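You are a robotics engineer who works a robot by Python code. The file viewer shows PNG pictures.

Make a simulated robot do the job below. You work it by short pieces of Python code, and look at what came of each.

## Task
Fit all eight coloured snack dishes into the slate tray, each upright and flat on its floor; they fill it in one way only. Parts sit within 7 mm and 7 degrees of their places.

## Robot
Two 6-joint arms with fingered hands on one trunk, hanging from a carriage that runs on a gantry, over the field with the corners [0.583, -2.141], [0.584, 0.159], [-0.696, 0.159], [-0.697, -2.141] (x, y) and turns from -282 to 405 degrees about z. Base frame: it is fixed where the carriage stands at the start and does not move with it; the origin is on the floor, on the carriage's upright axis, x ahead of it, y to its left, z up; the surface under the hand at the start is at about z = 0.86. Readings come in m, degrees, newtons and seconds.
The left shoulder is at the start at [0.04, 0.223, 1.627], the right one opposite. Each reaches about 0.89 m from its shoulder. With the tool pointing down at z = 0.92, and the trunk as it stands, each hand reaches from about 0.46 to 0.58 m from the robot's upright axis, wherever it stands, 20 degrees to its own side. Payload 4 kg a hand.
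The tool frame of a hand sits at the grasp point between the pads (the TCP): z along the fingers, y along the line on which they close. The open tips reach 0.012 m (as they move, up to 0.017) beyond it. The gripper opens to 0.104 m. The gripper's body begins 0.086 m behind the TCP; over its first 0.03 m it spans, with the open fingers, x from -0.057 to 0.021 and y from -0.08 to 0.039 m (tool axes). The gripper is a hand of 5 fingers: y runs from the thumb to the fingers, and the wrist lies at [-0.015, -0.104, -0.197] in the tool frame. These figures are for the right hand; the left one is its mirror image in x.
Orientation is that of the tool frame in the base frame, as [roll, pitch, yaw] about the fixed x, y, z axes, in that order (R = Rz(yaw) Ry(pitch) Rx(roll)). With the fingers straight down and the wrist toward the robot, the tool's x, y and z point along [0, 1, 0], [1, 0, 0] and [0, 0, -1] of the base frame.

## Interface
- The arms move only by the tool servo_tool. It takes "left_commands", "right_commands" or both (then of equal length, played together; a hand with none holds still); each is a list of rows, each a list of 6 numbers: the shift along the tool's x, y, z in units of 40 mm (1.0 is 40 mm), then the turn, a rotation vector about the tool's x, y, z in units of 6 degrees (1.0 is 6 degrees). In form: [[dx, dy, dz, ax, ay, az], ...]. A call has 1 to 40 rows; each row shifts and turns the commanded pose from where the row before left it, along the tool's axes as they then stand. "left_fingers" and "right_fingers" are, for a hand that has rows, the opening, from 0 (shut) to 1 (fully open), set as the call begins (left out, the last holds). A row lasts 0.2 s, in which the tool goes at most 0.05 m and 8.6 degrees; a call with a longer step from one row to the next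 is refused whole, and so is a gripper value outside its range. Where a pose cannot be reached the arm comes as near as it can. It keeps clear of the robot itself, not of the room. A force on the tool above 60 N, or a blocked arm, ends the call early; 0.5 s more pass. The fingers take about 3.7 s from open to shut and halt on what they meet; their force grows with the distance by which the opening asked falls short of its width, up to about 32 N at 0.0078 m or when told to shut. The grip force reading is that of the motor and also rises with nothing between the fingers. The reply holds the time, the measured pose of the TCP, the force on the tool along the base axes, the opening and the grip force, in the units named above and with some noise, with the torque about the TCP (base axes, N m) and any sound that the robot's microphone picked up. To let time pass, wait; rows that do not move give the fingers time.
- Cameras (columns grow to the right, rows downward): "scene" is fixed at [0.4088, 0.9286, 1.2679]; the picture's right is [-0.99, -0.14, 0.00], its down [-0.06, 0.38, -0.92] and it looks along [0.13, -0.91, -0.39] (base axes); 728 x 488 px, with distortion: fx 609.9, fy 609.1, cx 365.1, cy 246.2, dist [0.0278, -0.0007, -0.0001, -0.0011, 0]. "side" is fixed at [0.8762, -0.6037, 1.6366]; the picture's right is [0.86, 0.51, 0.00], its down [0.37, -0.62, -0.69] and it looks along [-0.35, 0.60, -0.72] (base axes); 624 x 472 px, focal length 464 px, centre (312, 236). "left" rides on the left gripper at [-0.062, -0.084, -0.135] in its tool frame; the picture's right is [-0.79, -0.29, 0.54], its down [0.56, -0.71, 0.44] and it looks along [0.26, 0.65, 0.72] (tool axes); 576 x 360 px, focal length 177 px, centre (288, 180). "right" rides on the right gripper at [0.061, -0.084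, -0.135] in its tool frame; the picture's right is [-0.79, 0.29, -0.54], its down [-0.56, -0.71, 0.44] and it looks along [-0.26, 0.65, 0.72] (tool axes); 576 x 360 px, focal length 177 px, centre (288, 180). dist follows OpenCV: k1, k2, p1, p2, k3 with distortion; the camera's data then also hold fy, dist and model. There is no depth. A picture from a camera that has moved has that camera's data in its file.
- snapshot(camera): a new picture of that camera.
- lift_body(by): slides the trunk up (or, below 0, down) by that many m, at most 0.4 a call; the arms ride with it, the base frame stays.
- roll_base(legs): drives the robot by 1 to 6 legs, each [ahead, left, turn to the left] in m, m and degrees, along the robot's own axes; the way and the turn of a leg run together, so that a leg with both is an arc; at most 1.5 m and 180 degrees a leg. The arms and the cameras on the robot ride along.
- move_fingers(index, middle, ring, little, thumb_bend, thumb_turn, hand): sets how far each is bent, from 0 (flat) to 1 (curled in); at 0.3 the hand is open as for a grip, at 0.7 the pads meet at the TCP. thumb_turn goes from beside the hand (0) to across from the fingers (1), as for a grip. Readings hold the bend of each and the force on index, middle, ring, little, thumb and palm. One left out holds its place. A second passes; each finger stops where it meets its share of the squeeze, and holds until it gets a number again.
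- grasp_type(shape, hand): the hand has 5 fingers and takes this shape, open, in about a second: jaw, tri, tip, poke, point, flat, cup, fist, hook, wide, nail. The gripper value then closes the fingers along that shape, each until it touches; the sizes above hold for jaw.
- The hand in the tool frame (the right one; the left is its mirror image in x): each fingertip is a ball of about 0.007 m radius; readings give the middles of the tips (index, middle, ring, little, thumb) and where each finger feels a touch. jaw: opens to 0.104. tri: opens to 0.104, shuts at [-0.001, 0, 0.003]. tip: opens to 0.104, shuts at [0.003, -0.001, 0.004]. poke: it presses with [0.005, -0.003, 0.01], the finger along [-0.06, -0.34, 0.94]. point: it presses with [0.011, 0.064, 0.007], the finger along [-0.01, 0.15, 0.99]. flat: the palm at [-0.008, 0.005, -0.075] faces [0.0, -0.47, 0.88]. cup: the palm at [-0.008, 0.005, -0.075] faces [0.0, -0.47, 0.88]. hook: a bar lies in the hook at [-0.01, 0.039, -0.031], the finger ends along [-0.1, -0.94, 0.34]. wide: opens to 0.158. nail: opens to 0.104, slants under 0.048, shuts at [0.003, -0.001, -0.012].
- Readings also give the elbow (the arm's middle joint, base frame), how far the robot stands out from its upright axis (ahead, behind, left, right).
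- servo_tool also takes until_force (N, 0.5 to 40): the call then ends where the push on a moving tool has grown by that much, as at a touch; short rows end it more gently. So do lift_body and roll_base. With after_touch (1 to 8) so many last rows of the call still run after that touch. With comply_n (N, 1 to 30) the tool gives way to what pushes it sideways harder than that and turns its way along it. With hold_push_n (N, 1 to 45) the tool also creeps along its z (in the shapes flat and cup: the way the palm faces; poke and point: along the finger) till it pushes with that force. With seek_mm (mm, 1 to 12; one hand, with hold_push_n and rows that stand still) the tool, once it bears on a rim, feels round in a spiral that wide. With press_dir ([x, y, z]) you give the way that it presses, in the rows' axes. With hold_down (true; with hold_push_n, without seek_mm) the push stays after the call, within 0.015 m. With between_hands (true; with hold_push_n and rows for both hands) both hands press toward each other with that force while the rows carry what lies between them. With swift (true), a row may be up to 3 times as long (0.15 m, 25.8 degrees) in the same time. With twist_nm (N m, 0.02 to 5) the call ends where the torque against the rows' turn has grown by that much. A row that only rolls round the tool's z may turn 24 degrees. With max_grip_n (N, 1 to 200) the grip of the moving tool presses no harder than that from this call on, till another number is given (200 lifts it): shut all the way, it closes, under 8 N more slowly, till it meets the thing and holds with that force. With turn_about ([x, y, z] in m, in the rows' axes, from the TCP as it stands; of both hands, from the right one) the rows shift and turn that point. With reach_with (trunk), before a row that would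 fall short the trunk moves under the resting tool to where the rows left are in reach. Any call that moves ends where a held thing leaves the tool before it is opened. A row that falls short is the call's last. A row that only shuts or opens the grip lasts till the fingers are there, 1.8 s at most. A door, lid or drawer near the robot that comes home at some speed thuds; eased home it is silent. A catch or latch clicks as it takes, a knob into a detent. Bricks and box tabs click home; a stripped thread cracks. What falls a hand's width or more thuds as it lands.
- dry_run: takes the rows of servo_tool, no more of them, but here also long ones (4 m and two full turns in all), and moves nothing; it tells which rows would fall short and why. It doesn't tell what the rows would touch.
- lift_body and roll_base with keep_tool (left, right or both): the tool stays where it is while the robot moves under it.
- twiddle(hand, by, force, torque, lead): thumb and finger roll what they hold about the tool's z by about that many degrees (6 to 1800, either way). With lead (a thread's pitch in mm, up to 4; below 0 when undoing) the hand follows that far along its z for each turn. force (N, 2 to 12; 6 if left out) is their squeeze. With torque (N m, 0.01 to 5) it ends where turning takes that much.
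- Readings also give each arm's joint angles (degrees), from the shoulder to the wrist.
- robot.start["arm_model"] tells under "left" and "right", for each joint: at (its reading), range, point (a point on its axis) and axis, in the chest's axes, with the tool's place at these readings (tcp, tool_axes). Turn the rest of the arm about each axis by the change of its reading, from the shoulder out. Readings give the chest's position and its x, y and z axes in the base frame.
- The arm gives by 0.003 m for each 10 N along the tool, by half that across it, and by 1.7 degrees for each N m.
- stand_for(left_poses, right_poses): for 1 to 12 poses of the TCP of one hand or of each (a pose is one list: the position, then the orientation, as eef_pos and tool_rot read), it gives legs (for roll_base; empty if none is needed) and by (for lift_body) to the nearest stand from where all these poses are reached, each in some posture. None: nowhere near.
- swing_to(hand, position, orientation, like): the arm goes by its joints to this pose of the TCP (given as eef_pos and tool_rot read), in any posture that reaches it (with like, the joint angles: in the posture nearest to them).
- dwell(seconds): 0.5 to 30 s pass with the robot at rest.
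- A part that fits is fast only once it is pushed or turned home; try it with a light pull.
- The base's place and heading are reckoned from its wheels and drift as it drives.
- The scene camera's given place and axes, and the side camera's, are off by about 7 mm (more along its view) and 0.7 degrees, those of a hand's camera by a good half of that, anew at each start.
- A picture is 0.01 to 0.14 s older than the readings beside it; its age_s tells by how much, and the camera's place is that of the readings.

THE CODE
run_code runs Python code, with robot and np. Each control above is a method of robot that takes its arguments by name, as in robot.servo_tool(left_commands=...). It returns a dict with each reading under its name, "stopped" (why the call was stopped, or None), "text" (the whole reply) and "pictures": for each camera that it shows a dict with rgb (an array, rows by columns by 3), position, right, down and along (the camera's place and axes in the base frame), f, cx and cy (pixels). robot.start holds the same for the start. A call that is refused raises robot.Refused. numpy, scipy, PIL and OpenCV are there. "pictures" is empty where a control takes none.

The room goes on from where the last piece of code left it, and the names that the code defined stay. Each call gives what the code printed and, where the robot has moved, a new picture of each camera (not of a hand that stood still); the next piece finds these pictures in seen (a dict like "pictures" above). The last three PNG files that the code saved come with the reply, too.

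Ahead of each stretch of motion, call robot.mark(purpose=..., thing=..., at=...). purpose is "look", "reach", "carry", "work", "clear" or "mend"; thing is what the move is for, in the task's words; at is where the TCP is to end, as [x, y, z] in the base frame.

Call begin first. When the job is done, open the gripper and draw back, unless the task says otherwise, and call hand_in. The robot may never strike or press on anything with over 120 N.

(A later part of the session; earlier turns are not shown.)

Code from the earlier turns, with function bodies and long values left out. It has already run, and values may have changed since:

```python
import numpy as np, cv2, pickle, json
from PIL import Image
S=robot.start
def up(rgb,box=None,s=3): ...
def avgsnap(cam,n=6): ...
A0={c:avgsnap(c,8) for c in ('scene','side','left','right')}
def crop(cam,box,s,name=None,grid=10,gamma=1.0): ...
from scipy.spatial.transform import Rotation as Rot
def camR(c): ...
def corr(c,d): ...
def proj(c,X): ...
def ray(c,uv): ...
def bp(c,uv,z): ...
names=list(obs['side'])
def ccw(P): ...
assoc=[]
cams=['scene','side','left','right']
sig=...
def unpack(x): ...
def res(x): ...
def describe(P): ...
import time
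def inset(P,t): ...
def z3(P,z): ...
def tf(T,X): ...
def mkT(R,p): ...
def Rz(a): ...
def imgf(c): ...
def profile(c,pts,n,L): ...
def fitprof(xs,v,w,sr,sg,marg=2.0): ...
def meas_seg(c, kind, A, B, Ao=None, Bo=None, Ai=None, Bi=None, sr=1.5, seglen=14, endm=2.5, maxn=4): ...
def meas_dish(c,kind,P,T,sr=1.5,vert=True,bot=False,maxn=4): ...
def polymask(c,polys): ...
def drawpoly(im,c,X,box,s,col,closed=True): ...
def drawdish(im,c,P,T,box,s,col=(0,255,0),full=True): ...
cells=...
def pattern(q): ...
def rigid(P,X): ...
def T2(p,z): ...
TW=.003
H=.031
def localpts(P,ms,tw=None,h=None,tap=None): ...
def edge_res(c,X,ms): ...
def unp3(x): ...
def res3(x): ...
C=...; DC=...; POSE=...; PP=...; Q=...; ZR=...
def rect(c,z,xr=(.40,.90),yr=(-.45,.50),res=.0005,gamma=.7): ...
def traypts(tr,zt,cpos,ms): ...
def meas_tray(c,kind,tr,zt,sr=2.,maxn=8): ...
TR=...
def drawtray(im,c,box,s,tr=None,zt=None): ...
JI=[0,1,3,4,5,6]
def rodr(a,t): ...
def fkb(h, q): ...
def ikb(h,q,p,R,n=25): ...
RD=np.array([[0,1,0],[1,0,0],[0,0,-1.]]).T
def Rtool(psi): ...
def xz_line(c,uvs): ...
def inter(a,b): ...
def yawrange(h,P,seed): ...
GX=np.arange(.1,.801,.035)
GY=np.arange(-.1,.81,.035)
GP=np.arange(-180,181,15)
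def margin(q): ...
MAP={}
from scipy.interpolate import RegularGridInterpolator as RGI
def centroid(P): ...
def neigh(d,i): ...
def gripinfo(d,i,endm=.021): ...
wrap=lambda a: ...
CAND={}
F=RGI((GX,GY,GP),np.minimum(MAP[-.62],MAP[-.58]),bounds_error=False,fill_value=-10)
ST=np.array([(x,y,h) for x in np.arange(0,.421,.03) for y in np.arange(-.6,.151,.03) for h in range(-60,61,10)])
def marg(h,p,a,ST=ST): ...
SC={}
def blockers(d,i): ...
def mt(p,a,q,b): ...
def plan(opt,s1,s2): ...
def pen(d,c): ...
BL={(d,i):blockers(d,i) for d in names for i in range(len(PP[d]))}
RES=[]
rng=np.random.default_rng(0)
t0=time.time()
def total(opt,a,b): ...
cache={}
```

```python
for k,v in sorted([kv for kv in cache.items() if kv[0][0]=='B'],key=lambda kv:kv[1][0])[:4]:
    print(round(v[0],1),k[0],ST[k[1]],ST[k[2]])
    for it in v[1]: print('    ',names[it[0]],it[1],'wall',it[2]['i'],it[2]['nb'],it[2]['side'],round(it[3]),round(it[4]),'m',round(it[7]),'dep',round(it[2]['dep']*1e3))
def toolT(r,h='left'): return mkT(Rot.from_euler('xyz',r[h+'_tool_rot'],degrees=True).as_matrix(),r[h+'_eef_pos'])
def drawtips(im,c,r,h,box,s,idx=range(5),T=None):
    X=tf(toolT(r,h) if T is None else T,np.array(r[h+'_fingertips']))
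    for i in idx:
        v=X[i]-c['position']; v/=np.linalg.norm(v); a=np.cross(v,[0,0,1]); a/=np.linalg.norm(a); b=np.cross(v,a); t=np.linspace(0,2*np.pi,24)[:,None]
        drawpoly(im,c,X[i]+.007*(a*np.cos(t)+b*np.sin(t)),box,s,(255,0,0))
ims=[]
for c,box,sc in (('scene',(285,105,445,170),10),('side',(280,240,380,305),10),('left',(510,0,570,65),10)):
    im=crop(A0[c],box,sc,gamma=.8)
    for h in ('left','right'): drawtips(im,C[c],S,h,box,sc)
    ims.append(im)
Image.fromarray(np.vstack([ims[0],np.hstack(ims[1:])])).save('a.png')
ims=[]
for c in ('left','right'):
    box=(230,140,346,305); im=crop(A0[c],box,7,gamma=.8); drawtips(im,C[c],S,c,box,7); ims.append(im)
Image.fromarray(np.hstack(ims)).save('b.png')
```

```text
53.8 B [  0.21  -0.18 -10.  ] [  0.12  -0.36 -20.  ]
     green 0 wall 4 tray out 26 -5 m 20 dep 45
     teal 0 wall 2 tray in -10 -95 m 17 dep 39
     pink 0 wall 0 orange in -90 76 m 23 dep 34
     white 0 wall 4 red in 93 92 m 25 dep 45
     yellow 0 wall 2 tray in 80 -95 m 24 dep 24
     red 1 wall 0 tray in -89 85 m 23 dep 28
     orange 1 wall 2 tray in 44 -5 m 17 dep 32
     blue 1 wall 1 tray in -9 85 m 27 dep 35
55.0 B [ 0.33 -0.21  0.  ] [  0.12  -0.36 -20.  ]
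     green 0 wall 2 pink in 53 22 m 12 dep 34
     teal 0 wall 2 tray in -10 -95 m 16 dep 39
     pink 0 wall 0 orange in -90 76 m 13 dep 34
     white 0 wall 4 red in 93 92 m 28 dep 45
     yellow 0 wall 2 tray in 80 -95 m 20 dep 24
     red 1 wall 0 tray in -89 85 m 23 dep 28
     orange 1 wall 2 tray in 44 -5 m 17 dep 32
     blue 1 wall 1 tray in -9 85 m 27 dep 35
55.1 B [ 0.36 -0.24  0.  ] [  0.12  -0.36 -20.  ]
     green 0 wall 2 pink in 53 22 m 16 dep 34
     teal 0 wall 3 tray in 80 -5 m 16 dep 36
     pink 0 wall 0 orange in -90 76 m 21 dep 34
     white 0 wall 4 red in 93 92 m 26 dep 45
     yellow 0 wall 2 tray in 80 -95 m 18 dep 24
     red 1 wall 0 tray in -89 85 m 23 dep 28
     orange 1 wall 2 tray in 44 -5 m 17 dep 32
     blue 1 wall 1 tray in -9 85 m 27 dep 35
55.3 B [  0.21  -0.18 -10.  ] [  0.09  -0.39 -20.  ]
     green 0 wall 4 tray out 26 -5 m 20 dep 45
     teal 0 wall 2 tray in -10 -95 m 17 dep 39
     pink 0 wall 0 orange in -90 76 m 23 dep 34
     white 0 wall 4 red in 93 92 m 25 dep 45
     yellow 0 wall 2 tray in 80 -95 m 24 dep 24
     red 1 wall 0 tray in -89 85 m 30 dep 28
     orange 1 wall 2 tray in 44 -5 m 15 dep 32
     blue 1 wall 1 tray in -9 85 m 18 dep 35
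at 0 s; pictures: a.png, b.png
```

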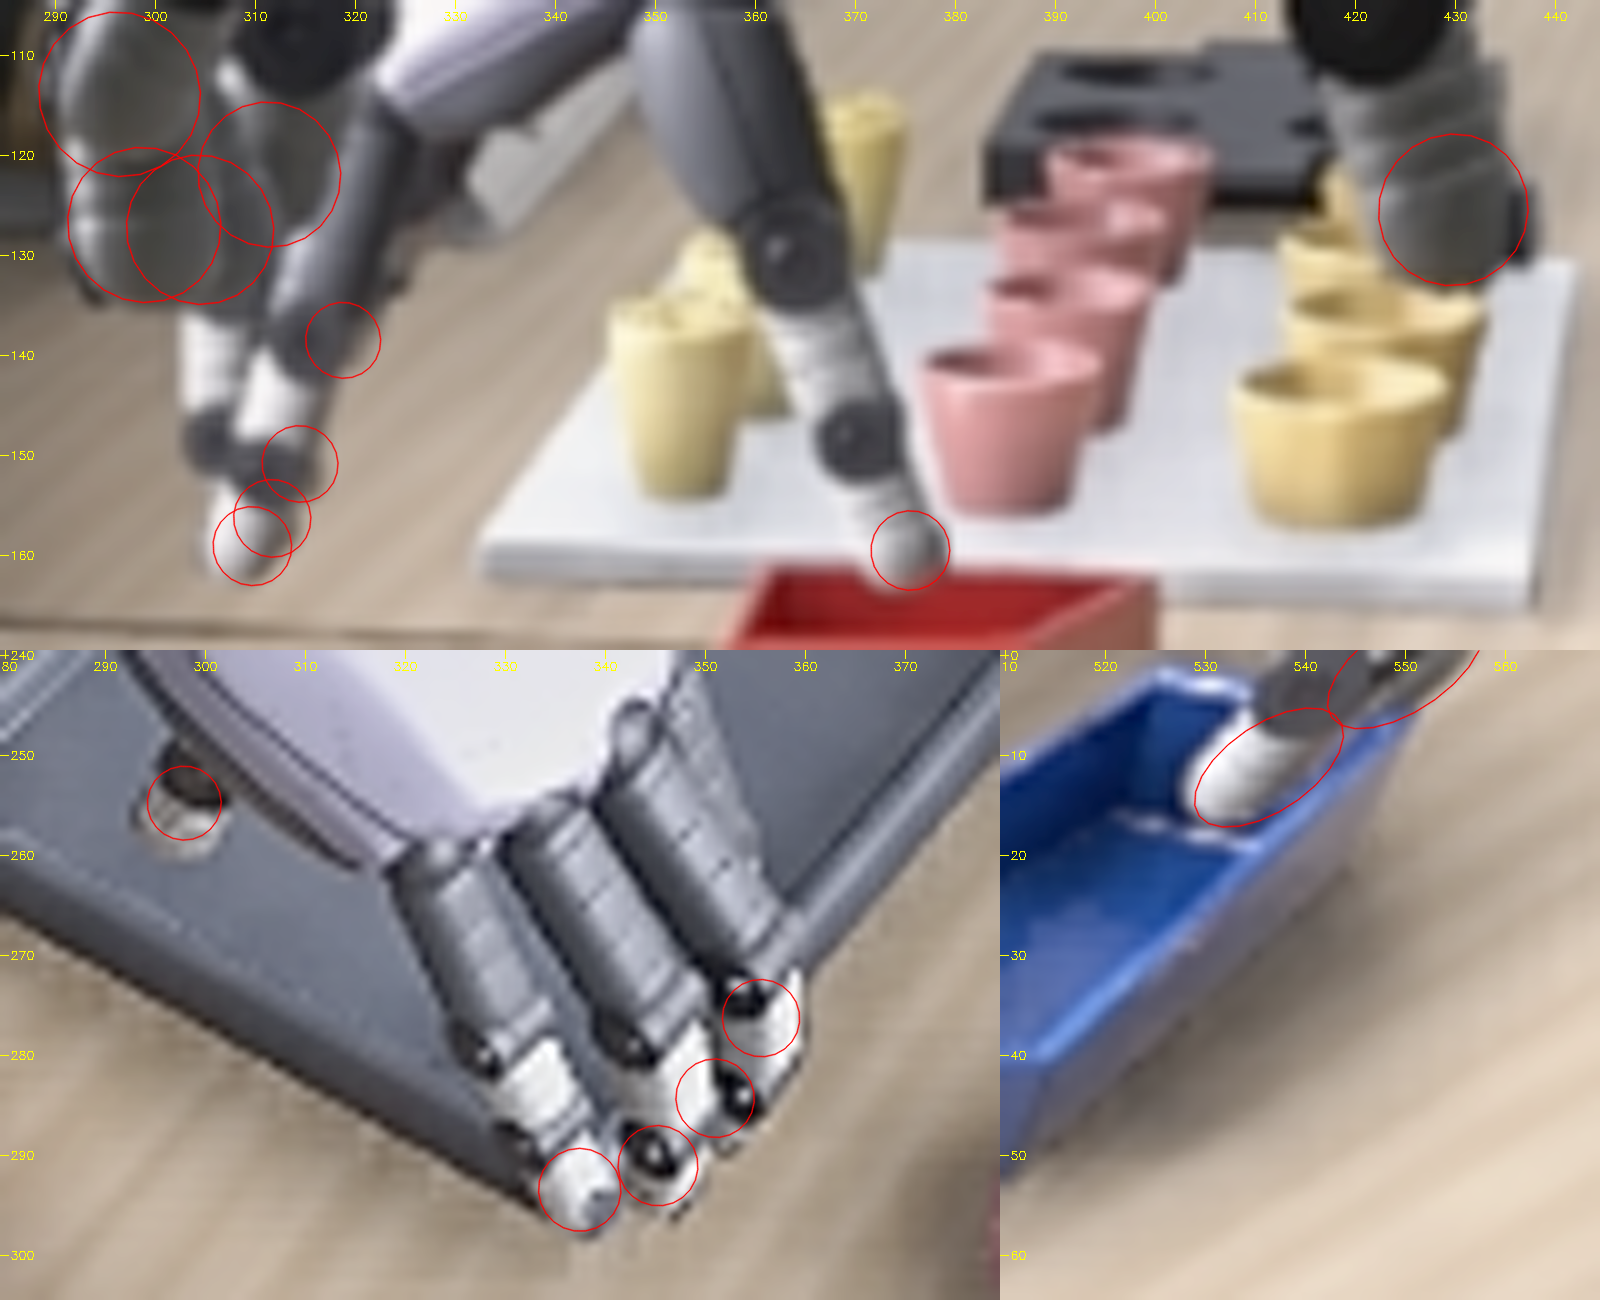

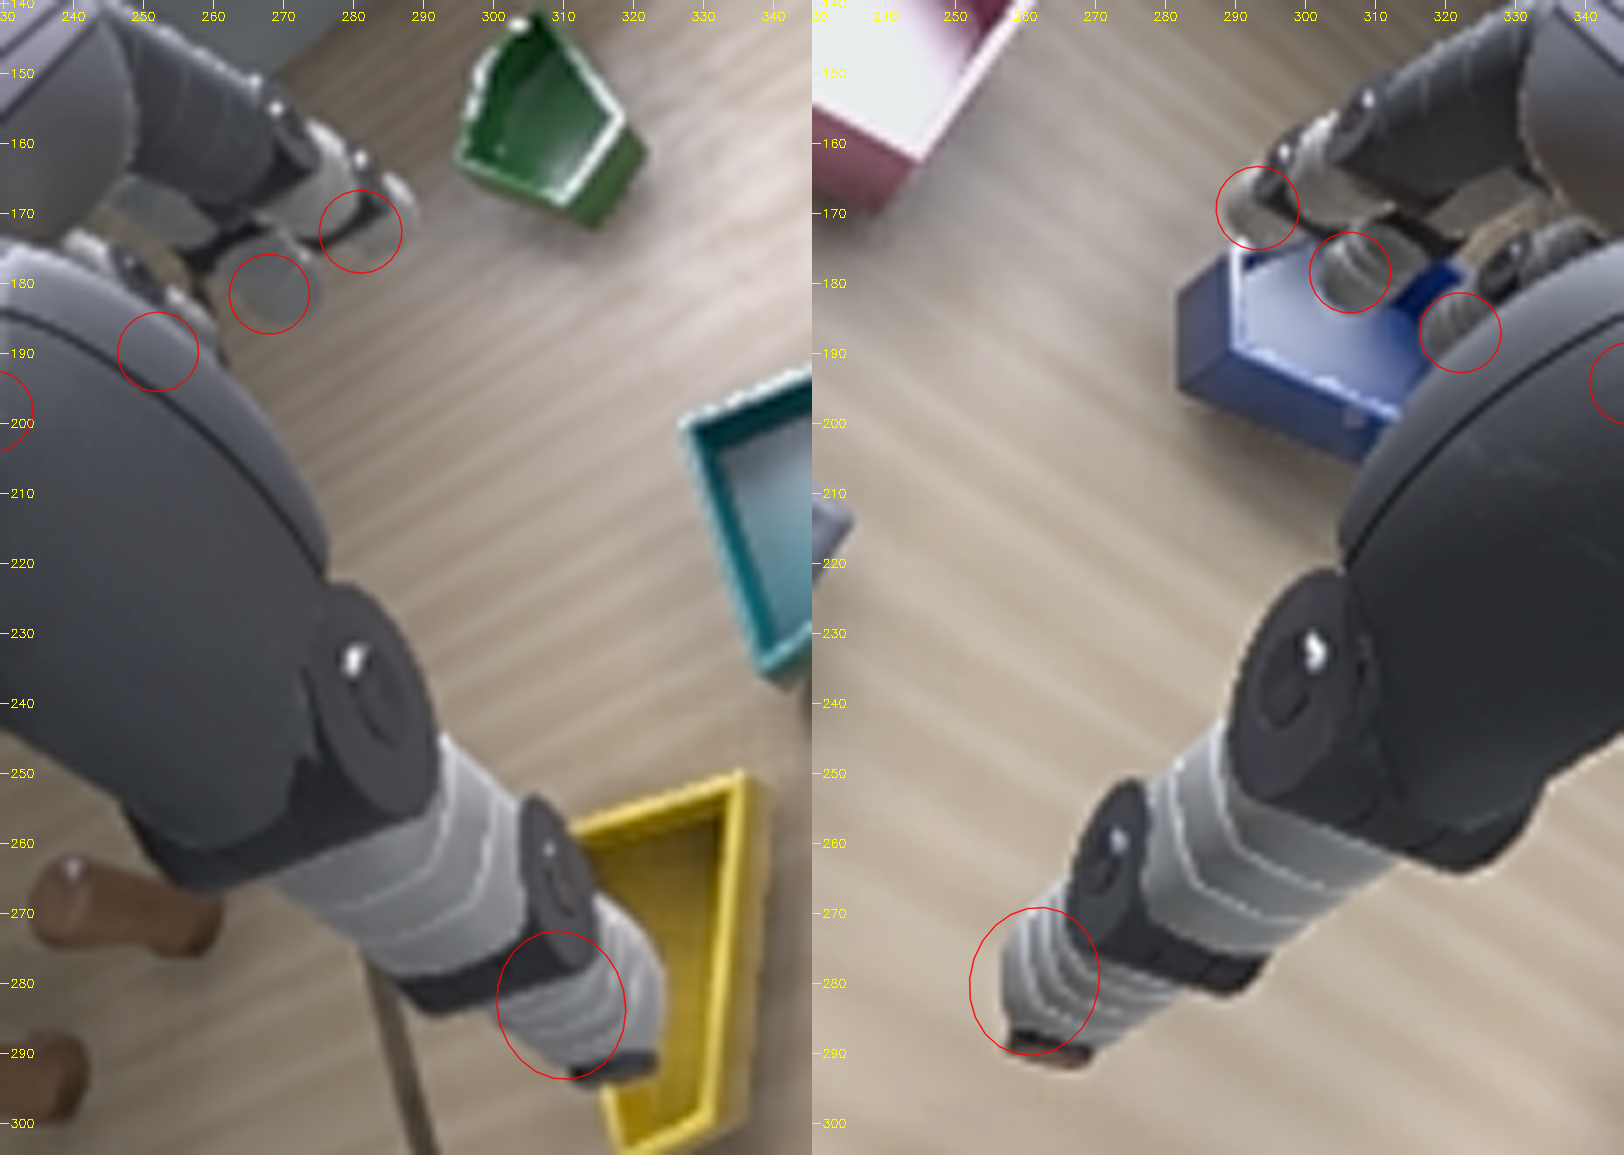

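```python
def cand(d,i,side='in'): return [c for c in CAND['B',d] if c['i']==i and c['side']==side][0]
def stand_margins(stands,poses):
    st=np.repeat(stands,len(poses),0); po=np.tile(poses,(len(stands),1)); t=np.radians(st[:,2]); dx=po[:,0]-st[:,0]; dy=po[:,1]-st[:,1]
    P=np.c_[dx*np.cos(t)+dy*np.sin(t),-dx*np.sin(t)+dy*np.cos(t),po[:,2]-st[:,3]]; ps=po[:,3]-st[:,2]
    R=Rot.from_euler('z',ps[:,None],degrees=True).as_matrix()@RD; q0=np.tile(np.radians([20,10,70,0,-65,0.]),(len(P),1)); q0[:,5]=np.radians(ps*.8)
    q,e,sv,_=ikb('left',q0,P,R,18); return np.where(e<1e-3,np.minimum(margin(q),sv*400),-e*300).reshape(len(stands),-1)
def poses_of(lst):
    out=[]
    for a in lst:
        c=cand(*a)
        for z in (.888,.95): out+=[np.r_[c['p0'],z,c['a0']],np.r_[c['p1'],z+.005,c['a1']]]
    return np.array(out)
def best_stand(lst,mu,zfix=None):
    po=poses_of(lst); mu=np.array(mu,float); sd=np.array([.08,.1,12,.04])
    if zfix: mu[3]=zfix; sd[3]=0
    for k in range(8):
        X=mu+sd*rng.standard_normal((120,4)); m=stand_margins(X,po); sc=-np.log(np.exp(-m/3).sum(1))*3; el=X[np.argsort(-sc)[:15]]; mu=el.mean(0); sd=.7*el.std(0)+.3*sd
    return mu,stand_margins(mu[None],po).reshape(-1,4).min(1).round()
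for g in (('green',2),('green',0),('green',0,'out'),('green',3,'out')):
    for t in (2,3):
        print(g,t,*best_stand([g,('teal',t),('pink',0),('white',4),('yellow',2)],[.27,-.2,-8,1.5]))
for z in (1.46,1.48,1.5): print(*best_stand([('red',0),('orange',2),('blue',1)],[.12,-.36,-20,1.5],z))
```

```text
('green', 2) 2 [ 0.3488 -0.2287  0.9041  1.5221] [15. 13. 16. 28. 18.]
('green', 2) 3 [ 0.3605 -0.2404 -0.9748  1.5272] [15. 16. 21. 25. 15.]
('green', 0) 2 [ 0.4493 -0.1438 -7.0443  1.5671] [-1. -1. -1. 12.  2.]
('green', 0) 3 [ 0.4898 -0.1815 -5.9259  1.5635] [-2. -3.  8.  6.  0.]
('green', 0, 'out') 2 [ 0.3943 -0.2838  1.282   1.5393] [11. 12. 22. 21. 16.]
('green', 0, 'out') 3 [ 0.363  -0.2901 -3.0265  1.5224] [12. 25. 24. 20. 15.]
('green', 3, 'out') 2 [  0.3179  -0.0918 -16.0195   1.5456] [-2.  0. -2.  7.  1.]
('green', 3, 'out') 3 [  0.3269  -0.1105 -18.8139   1.547 ] [-6. -8.  4. 12. -1.]
[  0.0828  -0.4021 -14.2329   1.46  ] [24. 22. 24.]
[  0.0969  -0.4036 -14.3386   1.48  ] [23. 20. 24.]
[  0.1162  -0.4069 -13.6344   1.5   ] [22. 19. 24.]
at 0 s; pictures: none, as the robot has not moved
```

```python
print({k:[names[i] for i in range(8) if BL[k]>>i&1] for k in [('teal',3),('green',2),('pink',0),('white',4),('yellow',2),('red',0),('orange',2),('blue',1)]})
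for q in ([-20,8,105,160,25,-160],[-25,10,100,160,35,-160],[-15,10,85,160,25,-160],[-30,10,105,160,30,-160]):
    t,R,J,PT=fkb('right',np.radians([q])); print(q,t[0]+[0,0,1.627],Rot.from_matrix(R[0]).as_euler('xyz',degrees=True),PT[0,2],PT[0,4])
print(stand_margins(np.array([[.355*f,-.235*f,0,1.52] for f in np.linspace(0,1,6)]),np.array([[.498,.363,1.0365,0]])).ravel())
print(stand_margins(np.array([[.355,-.235,0,1.52]]),poses_of([('teal',3),('green',2),('pink',0),('white',4),('yellow',2)])).reshape(-1,4).round())
print(*best_stand([('red',0),('orange',2),('blue',1)],[.12,-.36,-20,1.5],1.52))
im=np.full((700,1100,3),255,np.uint8)
COL={'yellow':(220,180,0),'teal':(0,140,140),'green':(0,110,0),'white':(170,170,170),'pink':(230,110,170),'blue':(20,50,200),'orange':(240,120,0),'red':(210,0,0)}
def w2i(X): return np.c_[(.55-X[:,1])*1000,(1.0-X[:,0])*1000].round().astype(np.int32)
TB=T2(np.r_[TR[:2],TR[2]+np.pi],0)
for d,i in [('teal',3),('green',2),('pink',0),('white',4),('yellow',2),('red',0),('orange',2),('blue',1)]:
    for T in (T2(POSE[d],0),TB):
        cv2.fillPoly(im,[w2i(tf(T,z3(PP[d],0)))],COL[d]); cv2.circle(im,tuple(w2i(tf(T,np.r_[gripinfo(d,i)[0],0]))[0].tolist()),4,(0,0,0),-1)
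Image.fromarray(im).save('a.png')
```

```text
{('teal', 3): [], ('green', 2): ['pink'], ('pink', 0): ['orange'], ('white', 4): ['red'], ('yellow', 2): [], ('red', 0): [], ('orange', 2): [], ('blue', 1): []}
[-20, 8, 105, 160, 25, -160] [ 0.4297 -0.2337  1.0764] [154.4714   9.9138  84.5107] [-0.0481 -0.2709 -0.3306] [ 0.2521 -0.2085 -0.417 ]
[-25, 10, 100, 160, 35, -160] [ 0.3276 -0.2711  0.9869] [173.1714  15.1174  83.8938] [-0.0758 -0.2828 -0.3199] [ 0.2048 -0.2243 -0.4591]
[-15, 10, 85, 160, 25, -160] [ 0.3883 -0.2779  0.9562] [169.2348  14.0719  85.1981] [-0.0185 -0.2828 -0.3352] [ 0.2517 -0.2384 -0.4981]
[-30, 10, 105, 160, 30, -160] [ 0.3146 -0.2555  1.0071] [168.9009  13.5361  85.9604] [-0.1033 -0.2828 -0.3086] [ 0.1763 -0.2196 -0.4477]
[ 43.1265  33.9151  23.8315  -4.9442 -24.2266 -50.9143]
[[42. 17. 34. 12.]
 [18. 18. 33. 17.]
 [29. 22. 20. 18.]
 [40. 30. 30. 26.]
 [27. 31. 15. 18.]]
[  0.1178  -0.3811 -16.2351   1.52  ] [21. 18. 22.]
at 0 s; pictures: a.png
```

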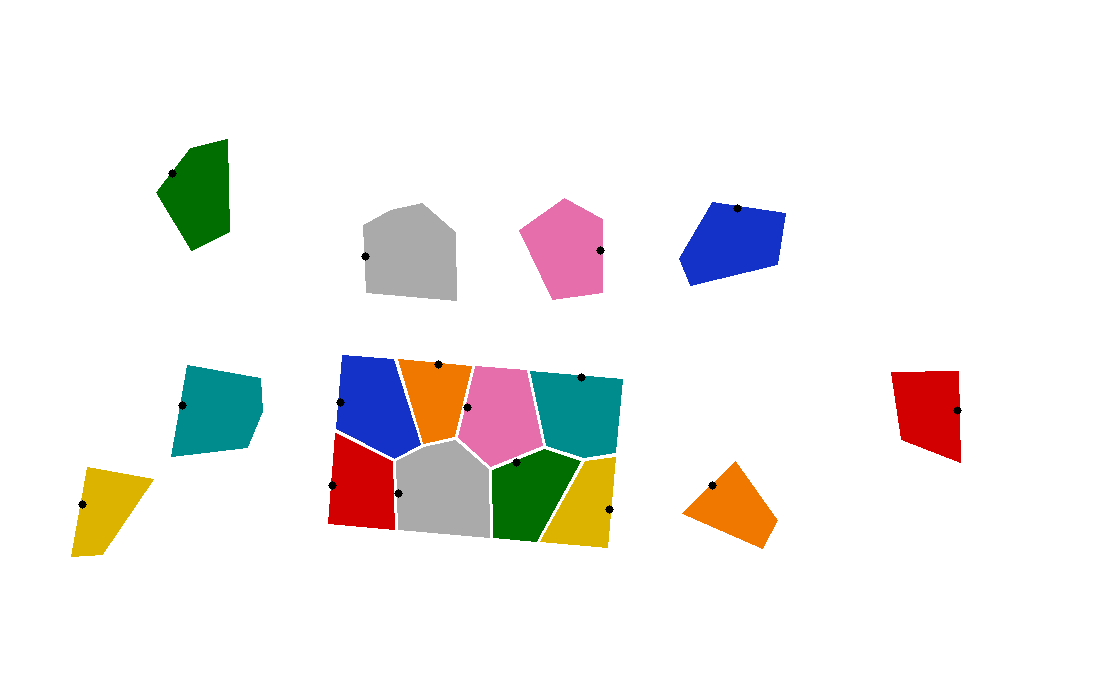

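```python
def rows_from(T0,Ts):
    rows=[]
    for T in Ts:
        d=np.linalg.inv(T0)@T; rows.append(np.r_[d[:3,3]/.04,np.degrees(Rot.from_matrix(d[:3,:3]).as_rotvec())/6].tolist()); T0=T
    return rows
def interpT(A,B,f):
    return mkT(A[:3,:3]@Rot.from_rotvec(f*Rot.from_matrix(A[:3,:3].T@B[:3,:3]).as_rotvec()).as_matrix(),A[:3,3]+f*(B[:3,3]-A[:3,3]))
def timed(Tf,v=.042,w=8.,N=400,ramp=2.):
    # Tf: s in [0,1] -> pose; samples it with soft start and stop
    ss=np.linspace(0,1,N); Ts=[Tf(s) for s in ss]; P=np.array([T[:3,3] for T in Ts]); R=Rot.from_matrix(np.array([T[:3,:3] for T in Ts]))
    u=np.r_[0,np.cumsum(np.maximum(np.linalg.norm(np.diff(P,axis=0),axis=1)/v,np.degrees((R[:-1].inv()*R[1:]).magnitude())/w)+1e-9)]
    for n in range(1,80):
        k=np.arange(n)+.5; sp=np.minimum(1,np.minimum(k,n-k)/ramp)
        if sp.sum()>=u[-1]: break
    return [Tf(s) for s in np.interp(np.cumsum(sp)/sp.sum()*u[-1],u,ss)]
def psi_of(T): return np.degrees(np.arctan2(T[1,1],T[0,1]))
def jq(r,h='left'): return np.radians(np.array(r[h+'_joint angles'])[JI])
qa=jq(S,'right'); qb=np.radians([-32,14,130,158,52,-158])
def fkT(h,q,chest=np.array([0,0,1.627])):
    t,R,_,_=fkb(h,q[None]); return mkT(R[0],t[0]+chest)
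TsR=timed(lambda s:fkT('right',qa+s*(qb-qa)),v=.03)
print(np.array([T[:3,3] for T in TsR]))
STAND1=np.array([.355,-.235,0]); LIFT=-.107
c=cand('white',4); TL0=toolT(S); TL1=mkT(Rtool(c['a0']),np.r_[c['p0']-STAND1[:2],.935-LIFT])
n=max(len(TsR),14); TsR=TsR+[TsR[-1]]*(n-len(TsR)); k=np.arange(n)+.5; sp=np.minimum(1,np.minimum(k,n-k)/2); TsL=[interpT(TL0,TL1,f) for f in np.cumsum(sp)/sp.sum()]
rowsR=rows_from(fkT('right',qa),TsR); rowsL=rows_from(TL0,TsL); print(TL1[:3,3],n)
print(robot.dry_run(left_commands=rowsL,right_commands=rowsR)['text'])
```

```text
[[ 0.6133 -0.1157  0.9763]
 [ 0.6095 -0.1348  0.9655]
 [ 0.5998 -0.1609  0.9552]
 [ 0.5856 -0.1864  0.95  ]
 [ 0.5678 -0.2101  0.9501]
 [ 0.5473 -0.2309  0.9552]
 [ 0.5251 -0.2482  0.9648]
 [ 0.5023 -0.2618  0.9781]
 [ 0.4795 -0.2717  0.9943]
 [ 0.4571 -0.2783  1.0126]
 [ 0.4354 -0.2821  1.0325]
 [ 0.4144 -0.2836  1.0535]
 [ 0.3942 -0.2831  1.0754]
 [ 0.3749 -0.2811  1.0978]
 [ 0.3562 -0.2778  1.1207]
 [ 0.3427 -0.2746  1.1381]
 [ 0.3382 -0.2735  1.144 ]]
[0.3886 0.4195 1.042 ] 17
every row is in reach
left fingertips at the last pose, as now bent (base frame): [[0.398, 0.478, 1.039], [0.377, 0.478, 1.038], [0.356, 0.477, 1.042], [0.332, 0.472, 1.06], [0.392, 0.361, 1.039]]
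right fingertips at the last pose, as now bent (base frame): [[0.396, -0.271, 1.153], [0.394, -0.291, 1.159], [0.389, -0.31, 1.168], [0.377, -0.326, 1.191], [0.282, -0.268, 1.126]]
at 0 s; pictures: scene, side
```

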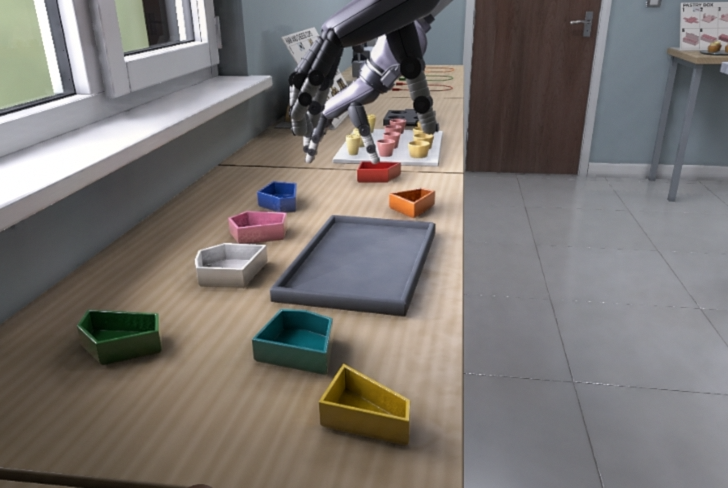

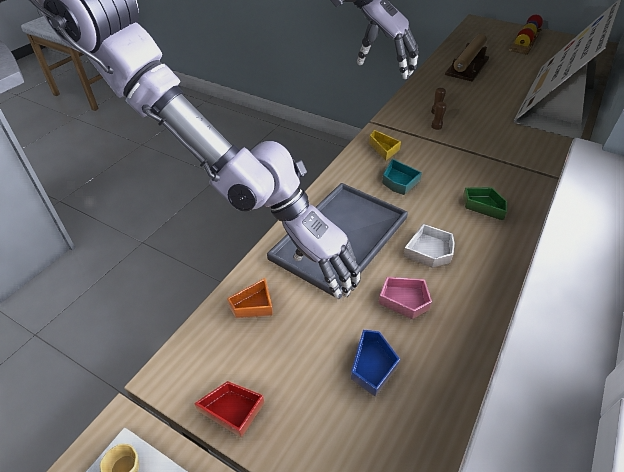

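```python
def qpath(s):
    q=qa+s*(qb-qa); q[2]=qa[2]+(1-(1-s)**1.45)*(qb[2]-qa[2]); q[4]=qa[4]+(1-(1-s)**1.45)*(qb[4]-qa[4]); return q
TsR=timed(lambda s:fkT('right',qpath(s)),v=.035); print(len(TsR),min(T[2,3] for T in TsR))
n=max(len(TsR),14); TsR=TsR+[TsR[-1]]*(n-len(TsR)); k=np.arange(n)+.5; sp=np.minimum(1,np.minimum(k,n-k)/2); TsL=[interpT(TL0,TL1,f) for f in np.cumsum(sp)/sp.sum()]
rowsR=rows_from(fkT('right',qa),TsR); rowsL=rows_from(TL0,TsL)
t=robot.dry_run(left_commands=rowsL,right_commands=rowsR)['text']; print(t[:200])
assert t.startswith('every row') and min(T[2,3] for T in TsR)>.965
robot.mark(purpose='reach',thing='white snack dish',at=[.744,.185,.935])
robot.grasp_type(shape='tri',hand='left')
r1=robot.servo_tool(left_commands=rowsL,right_commands=rowsR,left_fingers=.25)
print(r1['text'])
```

```text
16 0.9818113067889205
every row is in reach
left fingertips at the last pose, as now bent (base frame): [[0.397, 0.478, 1.04], [0.376, 0.478, 1.039], [0.355, 0.477, 1.043], [0.331, 0.472, 1.061], [0.391, 0.36, 1.041]]
righ
time_s: 4.8
left_eef_pos: [0.3882, 0.42, 1.0425]
left_tool_rot: [179.9, 0.0, -177.3]
left_wrist_force: [-0.3, -0.9, 0.1]
left_ft_torque: [0.0, 0.03, 0.04]
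left_opening: 0.0276
left_gripper_force: 0.1
left_shape: tri
left_bend: [0.6, 0.6, 0.95, 0.96, 0.59, 1.0]
left_finger forces: [0.0, 0.1, 0.1, 0.0, 0.0, 0.0]
left_fingertips: [[-0.0074, 0.0204, 0.0037], [0.0094, 0.0202, 0.0032], [0.0255, -0.0086, -0.0554], [0.0424, -0.0096, -0.0612], [0.0002, -0.0206, 0.0029]]
left_joint angles: [0.5, 5.6, 0.0, 79.5, -31.8, -82.9, 97.4]
left_elbow: [0.0722, 0.2544, 1.285]
right_eef_pos: [0.3382, -0.2741, 1.1428]
right_tool_rot: [163.6, 16.7, 78.6]
right_wrist_force: [-0.1, -0.2, -0.2]
right_ft_torque: [0.0, 0.0, -0.03]
right_opening: 0.1037
right_gripper_force: 0.0
right_shape: jaw
right_bend: [0.3, 0.3, 0.3, 0.3, 0.3, 0.98]
right_finger forces: [0.0, 0.1, 0.0, 0.0, 0.1, 0.0]
right_fingertips: [[0.0108, 0.0577, 0.0033], [-0.0096, 0.0589, 0.0037], [-0.0314, 0.0586, -0.0008], [-0.0552, 0.0551, -0.0184], [0.0012, -0.0598, 0.0027]]
right_joint angles: [-32.2, 14.0, 0.0, 129.9, 157.7, 51.8, -157.7]
right_elbow: [-0.1112, -0.3075, 1.3269]
left joints allow a turn about the tool's z of: [250.0, -80.0]
right joints allow a turn about the tool's z of: [30.0, 0.0]
trunk travel left (down, up): [-0.8, 0.0]
robot x, y, heading: [0.0025, -0.0047, 0.1]
stands out: [0.472, 0.178, 0.478, 0.367]
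chest position: [-0.0002, 0.0005, 1.6271]
chest axes: [[1.0, 0.0, 0.0001], [0.0, 1.0, 0.0], [-0.0001, 0.0, 1.0]]
at 5 s; pictures: scene, right, left, side
```

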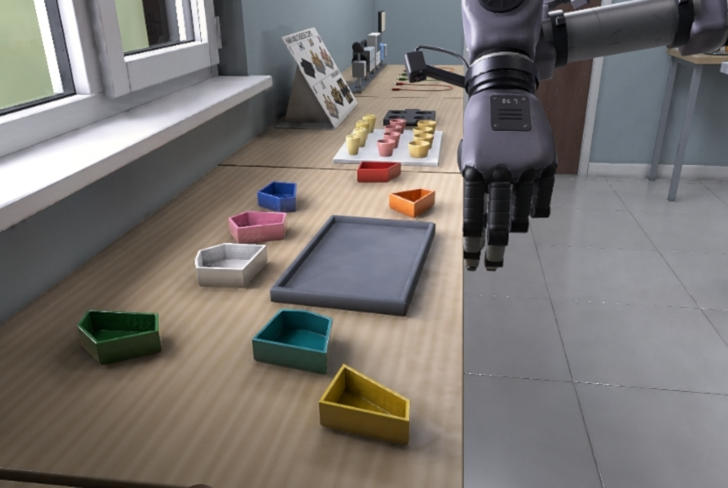

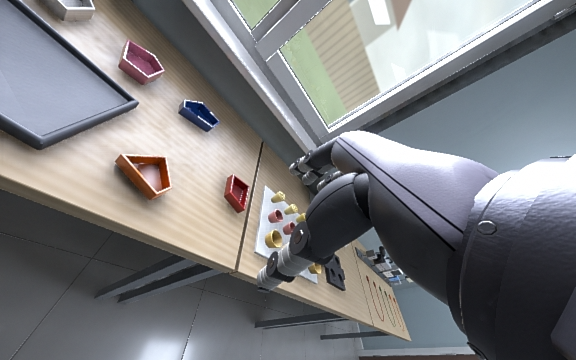

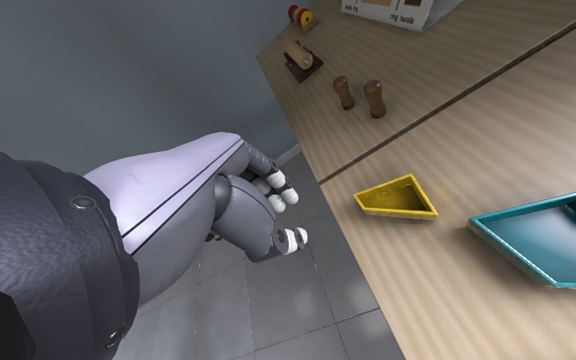

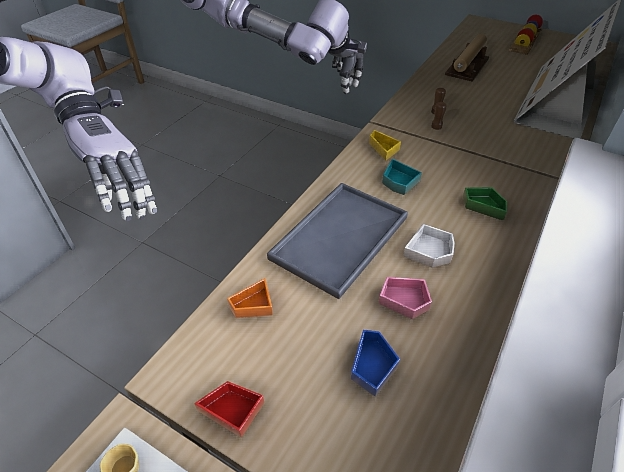

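```python
LOG=[]
def grab(tag,cs=('scene','side','left'),n=3):
    fr={c:avgsnap(c,n) for c in cs}; r=robot.snapshot(camera='left'); r={k:v for k,v in r.items() if k!='pictures'}
    LOG.append(dict(tag=tag,pics=fr,r=r)); return LOG[-1]
g1=grab('pre',cams); print(g1['r']['text'])
robot.mark(purpose='reach',thing='white snack dish',at=[.744,.185,.935])
r2=robot.roll_base(legs=[[.355,-.235,0]]); print(r2['stopped'],r2['left_eef_pos'],r2['robot x, y, heading'],r2['chest position'],r2['right_eef_pos'])
assert r2['stopped'] is None
r3=robot.lift_body(by=LIFT); print(r3['text'])
g2=grab('white hover',cams)
```

```text
taken
None [0.7396, 0.1857, 1.042] [0.354, -0.2333, 0.2] [0.3525, -0.2339, 1.6273] [0.6911, -0.5083, 1.1443]
time_s: 9.4
left_eef_pos: [0.7405, 0.1869, 0.9345]
left_tool_rot: [180.0, 0.1, -177.3]
left_wrist_force: [0.0, 0.0, 0.6]
left_ft_torque: [0.01, 0.0, 0.01]
left_opening: 0.0276
left_gripper_force: 0.0
left_shape: tri
left_bend: [0.6, 0.6, 0.95, 0.96, 0.59, 1.0]
left_finger forces: [0.0, 0.1, 0.1, 0.0, 0.0, 0.1]
left_fingertips: [[-0.0074, 0.0204, 0.0037], [0.0094, 0.0202, 0.0032], [0.0255, -0.0086, -0.0554], [0.0424, -0.0096, -0.0612], [0.0002, -0.0206, 0.0029]]
left_joint angles: [0.4, 5.6, 0.0, 79.6, -31.8, -83.0, 97.2]
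left_elbow: [0.427, 0.0228, 1.178]
right_eef_pos: [0.6924, -0.5081, 1.0368]
right_tool_rot: [163.8, 16.9, 78.8]
right_wrist_force: [0.1, 0.1, 0.5]
right_ft_torque: [-0.01, 0.02, 0.01]
right_opening: 0.1037
right_gripper_force: 0.1
right_shape: jaw
right_bend: [0.3, 0.3, 0.3, 0.3, 0.3, 0.98]
right_finger forces: [0.1, 0.0, 0.1, 0.0, 0.0, 0.0]
right_fingertips: [[0.0108, 0.0577, 0.0033], [-0.0096, 0.0589, 0.0037], [-0.0314, 0.0586, -0.0008], [-0.0552, 0.0551, -0.0184], [0.0012, -0.0598, 0.0027]]
right_joint angles: [-32.1, 14.1, 0.0, 130.0, 157.8, 52.0, -157.7]
right_elbow: [0.2424, -0.5448, 1.2208]
trunk travel left (down, up): [-0.693, 0.107]
robot x, y, heading: [0.3544, -0.2336, 0.2]
stands out: [0.471, 0.177, 0.478, 0.368]
chest position: [0.3535, -0.2338, 1.5208]
chest axes: [[1.0, 0.0034, 0.0], [-0.0034, 1.0, 0.0], [0.0, 0.0, 1.0]]
at 10 s; pictures: scene, right, left, side
```

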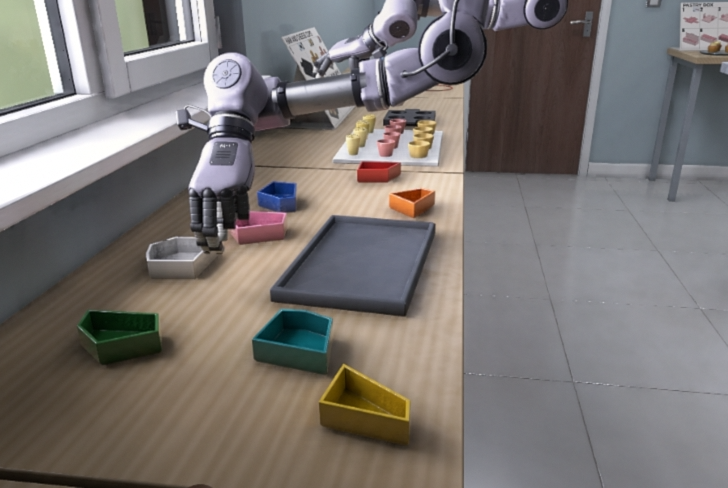

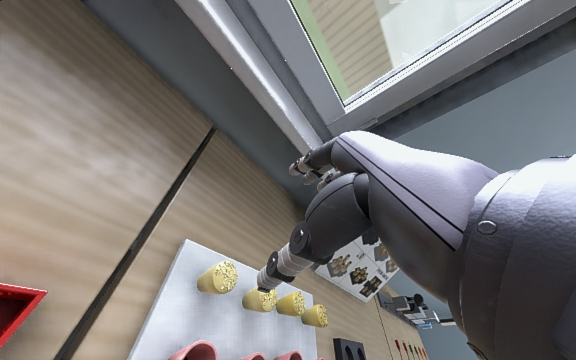

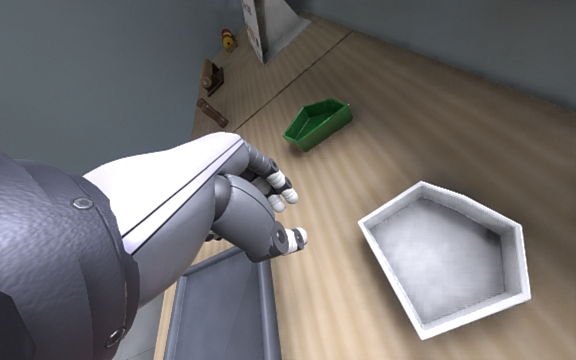

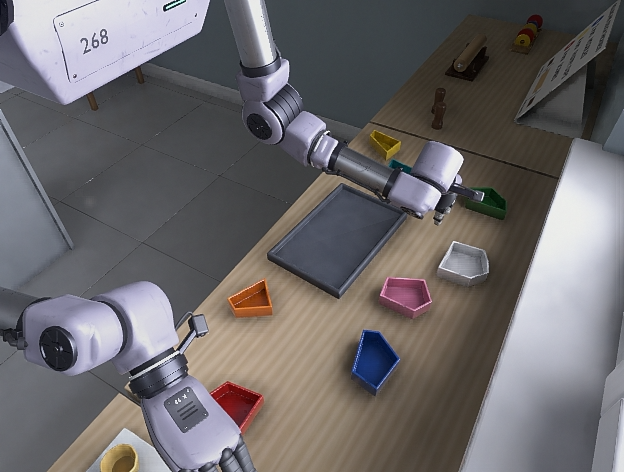

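```python
PAR={};PRI={};BLK={}
for c in cams: PAR['c_'+c]=DC[c].copy(); PRI['c_'+c]=(np.zeros(6),np.array(sig[c]))
PAR['zr']=np.array([ZR]); PAR['Q']=Q.copy(); sq=np.full(23,.02); sq[2]=.001; PRI['Q']=(np.r_[Q[:2],.004,Q[3:]],sq)
PAR['dim']=np.array([.003,.0305]); PRI['dim']=(PAR['dim'].copy(),np.array([.0002,.001]))
PAR['TR']=TR.copy(); PRI['TR']=(TR.copy(),np.array([.02,.02,.05,.005,.005,.002,.003,.003]))
PAR['st0']=np.zeros(3); PRI['st0']=(np.zeros(3),np.full(3,1e-5)); PAR['st1']=np.zeros(3); PRI['st1']=(np.zeros(3),np.array([.005,.005,.01]))
STATE={}
for d in names: PAR[d+'_0']=POSE[d].copy(); STATE[d]=d+'_0'
def Tst(s): 
    R=Rz(np.degrees(s[2])); c0=np.array([.55,.07,0]); return mkT(R,c0-R@c0+[s[0],s[1],0])
def movecam(c,T):
    q=dict(c); q['position']=tf(T,c['position'])[0]
    for k in ('right','down','along'): q[k]=T[:3,:3]@c[k]
    return q
def camkeys(fr): return ['c_'+fr['kind']]+([fr['st'],'n_'+fr['id']] if fr['kind'] in('left','right') else [])
def getcam(fr):
    if fr['kind'] in ('left','right'): return movecam(corr(fr['pic'],PAR['c_'+fr['kind']]+PAR['n_'+fr['id']]),Tst(PAR[fr['st']]))
    return corr(fr['pic'],PAR['c_'+fr['kind']])
_pc={}
def getP(d):
    k=PAR['Q'].tobytes()
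    if k not in _pc:
        if len(_pc)>200: _pc.clear()
        _pc[k]=pattern(PAR['Q'])
    return _pc[k][d]
CEN={d:centroid(PP[d]) for d in names}
def getT(key):
    p=PAR[key]
    if len(p)==3: return T2(p,PAR['zr'][0]+(PAR['TR'][7] if '_t' in key else 0))
    R=Rot.from_rotvec([p[3],p[4],0]).as_matrix()@Rz(np.degrees(p[5])); return mkT(R,p[:3]-R@np.r_[CEN[key.split('_')[0]],0])
def ztab(): return PAR['zr'][0]-PAR['dim'][1]
FR={}
def addframe(id_,kind,pic,st,mask=None):
    fr=dict(id=id_,kind=kind,pic=pic,st=st,state=dict(STATE)); FR[id_]=fr
    if mask is not None: pic['mask']=mask
    if kind in('left','right'): PAR['n_'+id_]=np.zeros(6); PRI['n_'+id_]=(np.zeros(6),np.array([.0004]*3+[.0015]*3))
    return fr
def occl(c,state,skip):
    m=np.zeros(c['rgb'].shape[:2],np.uint8)
    for o,k in state.items():
        if o==skip: continue
        X=tf(getT(k),np.vstack([z3(getP(o),0),z3(getP(o),-H)]))
        if ((X-c['position'])@c['along']).min()<.015: continue
        cv2.fillConvexPoly(m,cv2.convexHull(np.clip(proj(c,X),-5000,5000).round().astype(np.int32)),1)
    return cv2.dilate(m,np.ones((5,5),np.uint8))>0
def setdish(fr,d,ms):
    key=fr['state'][d]
    if not ms: BLK.pop((fr['id'],d),None); return
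    BLK[fr['id'],d]=(camkeys(fr)+[key,'zr','Q','dim']+(['TR'] if '_t' in key else []),lambda:edge_res(getcam(fr),tf(getT(key),localpts(getP(d),ms,*PAR['dim'])),ms),ms)
def measure(fr,ds=None,sr=1.3,tray=True):
    c=getcam(fr)
    for d in (fr['state'] if ds is None else ds):
        ms=meas_dish(c,fr['kind'],getP(d),getT(fr['state'][d]),sr=sr,bot=False); oc=occl(c,fr['state'],d); hd=occl(c,{o:k for o,k in fr['state'].items() if len(PAR[k])==6},d)
        setdish(fr,d,[m for m in ms if not (hd if m[0]=='rim' else oc)[int(round(m[3][1])),int(round(m[3][0]))]])
    if tray:
        c2=dict(c); c2['mask']=occl(c,fr['state'],None)|(c['mask'] if c.get('mask') is not None else False); mt_=meas_tray(c2,fr['kind'],PAR['TR'],ztab(),sr=sr+.3,maxn=6)
        if mt_:
            def f():
                c=getcam(fr); return edge_res(c,traypts(PAR['TR'],ztab(),c['position'],mt_),mt_)*.6
            BLK[fr['id'],'tray']=(camkeys(fr)+['TR','zr','dim'],f,mt_)
        else: BLK.pop((fr['id'],'tray'),None)
def solve(free=None,it=4,verbose=False):
    used={k for b in BLK.values() for k in b[0]}; free=[k for k in (PAR if free is None else free) if k in used]; off={};n=0
    for k in free: off[k]=n; n+=len(PAR[k])
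    bl=[b for b in BLK.values() if any(k in off for k in b[0])]
    for _ in range(it):
        Hs=np.eye(n)*1e2; g=np.zeros(n); allr=[]
        for b in bl:
            r=b[1](); allr.append(r); w=1/(1+(r/1.8)**2); J=[];ix=[]
            for k in b[0]:
                if k not in off: continue
                for i in range(len(PAR[k])):
                    v=PAR[k][i]; PAR[k][i]=v+1e-6; J.append((b[1]()-r)/1e-6); PAR[k][i]=v; ix.append(off[k]+i)
            J=np.array(J); Hs[np.ix_(ix,ix)]+=(J*w)@J.T; g[ix]+=(J*w)@r
        for k in free:
            if k in PRI:
                ix=off[k]+np.arange(len(PAR[k])); Hs[ix,ix]+=1/PRI[k][1]**2; g[ix]+=(PAR[k]-PRI[k][0])/PRI[k][1]**2
        dx=-np.linalg.solve(Hs,g)
        for k in free: PAR[k]=PAR[k]+dx[off[k]:off[k]+len(PAR[k])]
    sd=np.sqrt(np.diag(np.linalg.inv(Hs))); allr=np.concatenate(allr)
    if verbose: print('n',len(allr),'mad',1.48*np.median(abs(allr)))
    return {k:sd[off[k]:off[k]+len(PAR[k])] for k in free}
def corners(fr,d,iuv,sg=1.2):
    key=fr['state'][d]; idx=[i for i,_ in iuv]; uv=np.array([u for _,u in iuv],float)
    BLK[fr['id'],d,'cor']=(camkeys(fr)+[key,'zr','Q'],lambda:((proj(getcam(fr),tf(getT(key),z3(getP(d)[idx],0)))-uv)/sg).ravel(),None)
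def tipobs(fr,r,h,i,uv,sg):
    X=tf(toolT(r,h),np.array(r[h+'_fingertips'][i]))
    BLK[fr['id'],h,i]=(list(set(camkeys(fr)+[fr['st']])),lambda:(proj(getcam(fr),tf(Tst(PAR[fr['st']]),X))[0]-uv)/sg,None)
for c in cams:
    fr=addframe('0'+c,c,A0[c],'st0')
    for d in names:
        iuv=[(i,uv) for c_,d_,i,uv in assoc if c_==c and d_==d]
        if iuv: corners(fr,d,iuv)
for c,h,i,uv,sg in [('left','left',4,(314.5,281),1.5),('left','left',0,(283.5,170.5),1.5),('left','left',1,(269.8,179.5),1.),('right','right',4,(266,279.5),1.5),('right','right',0,(293.8,169),1.5),('right','right',1,(307.3,178.5),1.),('scene','left',4,(429.3,125.8),.8),('scene','right',4,(374.8,159.8),.6),('scene','right',0,(309,158.7),.6),('side','right',4,(298,256.3),.8)]: tipobs(FR['0'+c],S,h,i,np.array(uv),sg)
MASK_TRI=polymask(A0['left'],[[(0,148),(80,172),(150,145),(220,129),(242,134),(272,158),(301,196),(296,207),(284,214),(290,226),(308,228),(309,243),(270,264),(250,264),(238,250),(215,243),(195,268),(142,308),(120,359),(0,359)]])
def robotmask(c,r):
    m=np.zeros(c['rgb'].shape[:2],np.uint8); Tc=mkT(np.array(r['chest axes']).T,r['chest position'])
    for h in ('left','right'):
        T=toolT(r,h); sx=1 if h=='right' else -1; tips=np.array(r[h+'_fingertips']); caps=[]
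        for i in range(4):
            mid=np.array([tips[i][0]*1.15,max(tips[i][1],.012)+.016,-.04]); caps+=[(tips[i],mid,.0105),(mid,[mid[0],.02,-.085],.013)]
        mid=tips[4]+[0,-.02,-.035]; caps+=[(tips[4],mid,.012),(mid,[0,-.04,-.1],.02),([-.017*sx,-.01,-.105],[-.015*sx,-.104,-.197],.048),([0,-.08,-.17],[.07*sx,-.09,-.145],.02)]
        caps=[(tf(T,np.array(a))[0],tf(T,np.array(b))[0],rr) for a,b,rr in caps]; PT=tf(Tc,fkb(h,jq(r,h)[None])[3][0]); caps+=[(PT[1],PT[2],.06),(PT[2],PT[3],.065),(PT[3],PT[4],.07),(PT[4],PT[5],.07)]
        for a,b,rr in caps:
            X=np.linspace(a,b,14); z=(X-c['position'])@c['along']
            for u,zz in zip(proj(c,X),z):
                if zz>.1 and abs(u).max()<3000: cv2.circle(m,(int(round(u[0])),int(round(u[1]))),int(np.ceil(rr*c['f']/zz)),1,-1)
    return m>0
def addlog(g,r,st,pre):
    out=[]
    for c,p in g['pics'].items():
        out.append(addframe(pre+c,c,p,st,MASK_TRI if c=='left' else A0['right']['mask'] if c=='right' else robotmask(corr(p,PAR['c_'+c]),r)))
    g['rr']=r; return out
addlog(g1,r1,'st0','1')
t0=time.time()
for sr in (2.5,1.3):
    for fr in FR.values(): measure(fr,sr=sr if fr['id'] in('1left','1right') else 1.3)
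    sd=solve(it=3,verbose=True)
print(time.time()-t0)
def report(sd):
    for k in ('zr','dim','TR','c_left','st1','st2'):
        if k in sd: print(k,(PAR[k]*1000).round(1),'+-',(sd[k]*1000).round(1))
    print('Q',PAR['Q'][:3]*1000)
report(sd)
Tw=toolT(r3); p=g2['pics']['left']; print('mount',tf(np.linalg.inv(Tw),p['position']),tf(np.linalg.inv(toolT(r1)),g1['pics']['left']['position']),tf(np.linalg.inv(toolT(S)),A0['left']['position']))
cl=corr(p,PAR['c_left']); X=bp(cl,[(358,221),(422,339),(531,298),(522,225),(467,196),(421,181)],PAR['zr'][0])[:,:2]; print(X,describe(ccw(X)))
```

```text
n 817 mad 0.5593347965831337
n 815 mad 0.5642888936701387
4.981428384780884
zr [890.7] +- [0.6]
dim [ 3.  31.8] +- [0.1 0.4]
TR [548.   77.1 -86.1  87.5 143.5   5.7  21.7   9.2] +- [0.4 0.5 1.7 0.4 0.5 0.4 0.5 0.5]
c_left [-1.4 -1.7 -5.2 -1.1  1.9  1.8] +- [0.7 0.7 0.7 2.  2.  1.6]
Q [ 86.6206 142.4823   4.1902]
mount [[-0.0611 -0.0844 -0.136 ]] [[-0.0614 -0.0843 -0.1355]] [[-0.0622 -0.0843 -0.1353]]
[[0.7904 0.1686]
 [0.7883 0.0776]
 [0.8555 0.0826]
 [0.8831 0.1173]
 [0.8741 0.1478]
 [0.8579 0.1756]] <97> 91.0 <84> 67.4 <133> 44.3 <125> 31.8 <166> 32.1 <114> 67.8  area 7544
at 10 s; pictures: none, as the robot has not moved
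```

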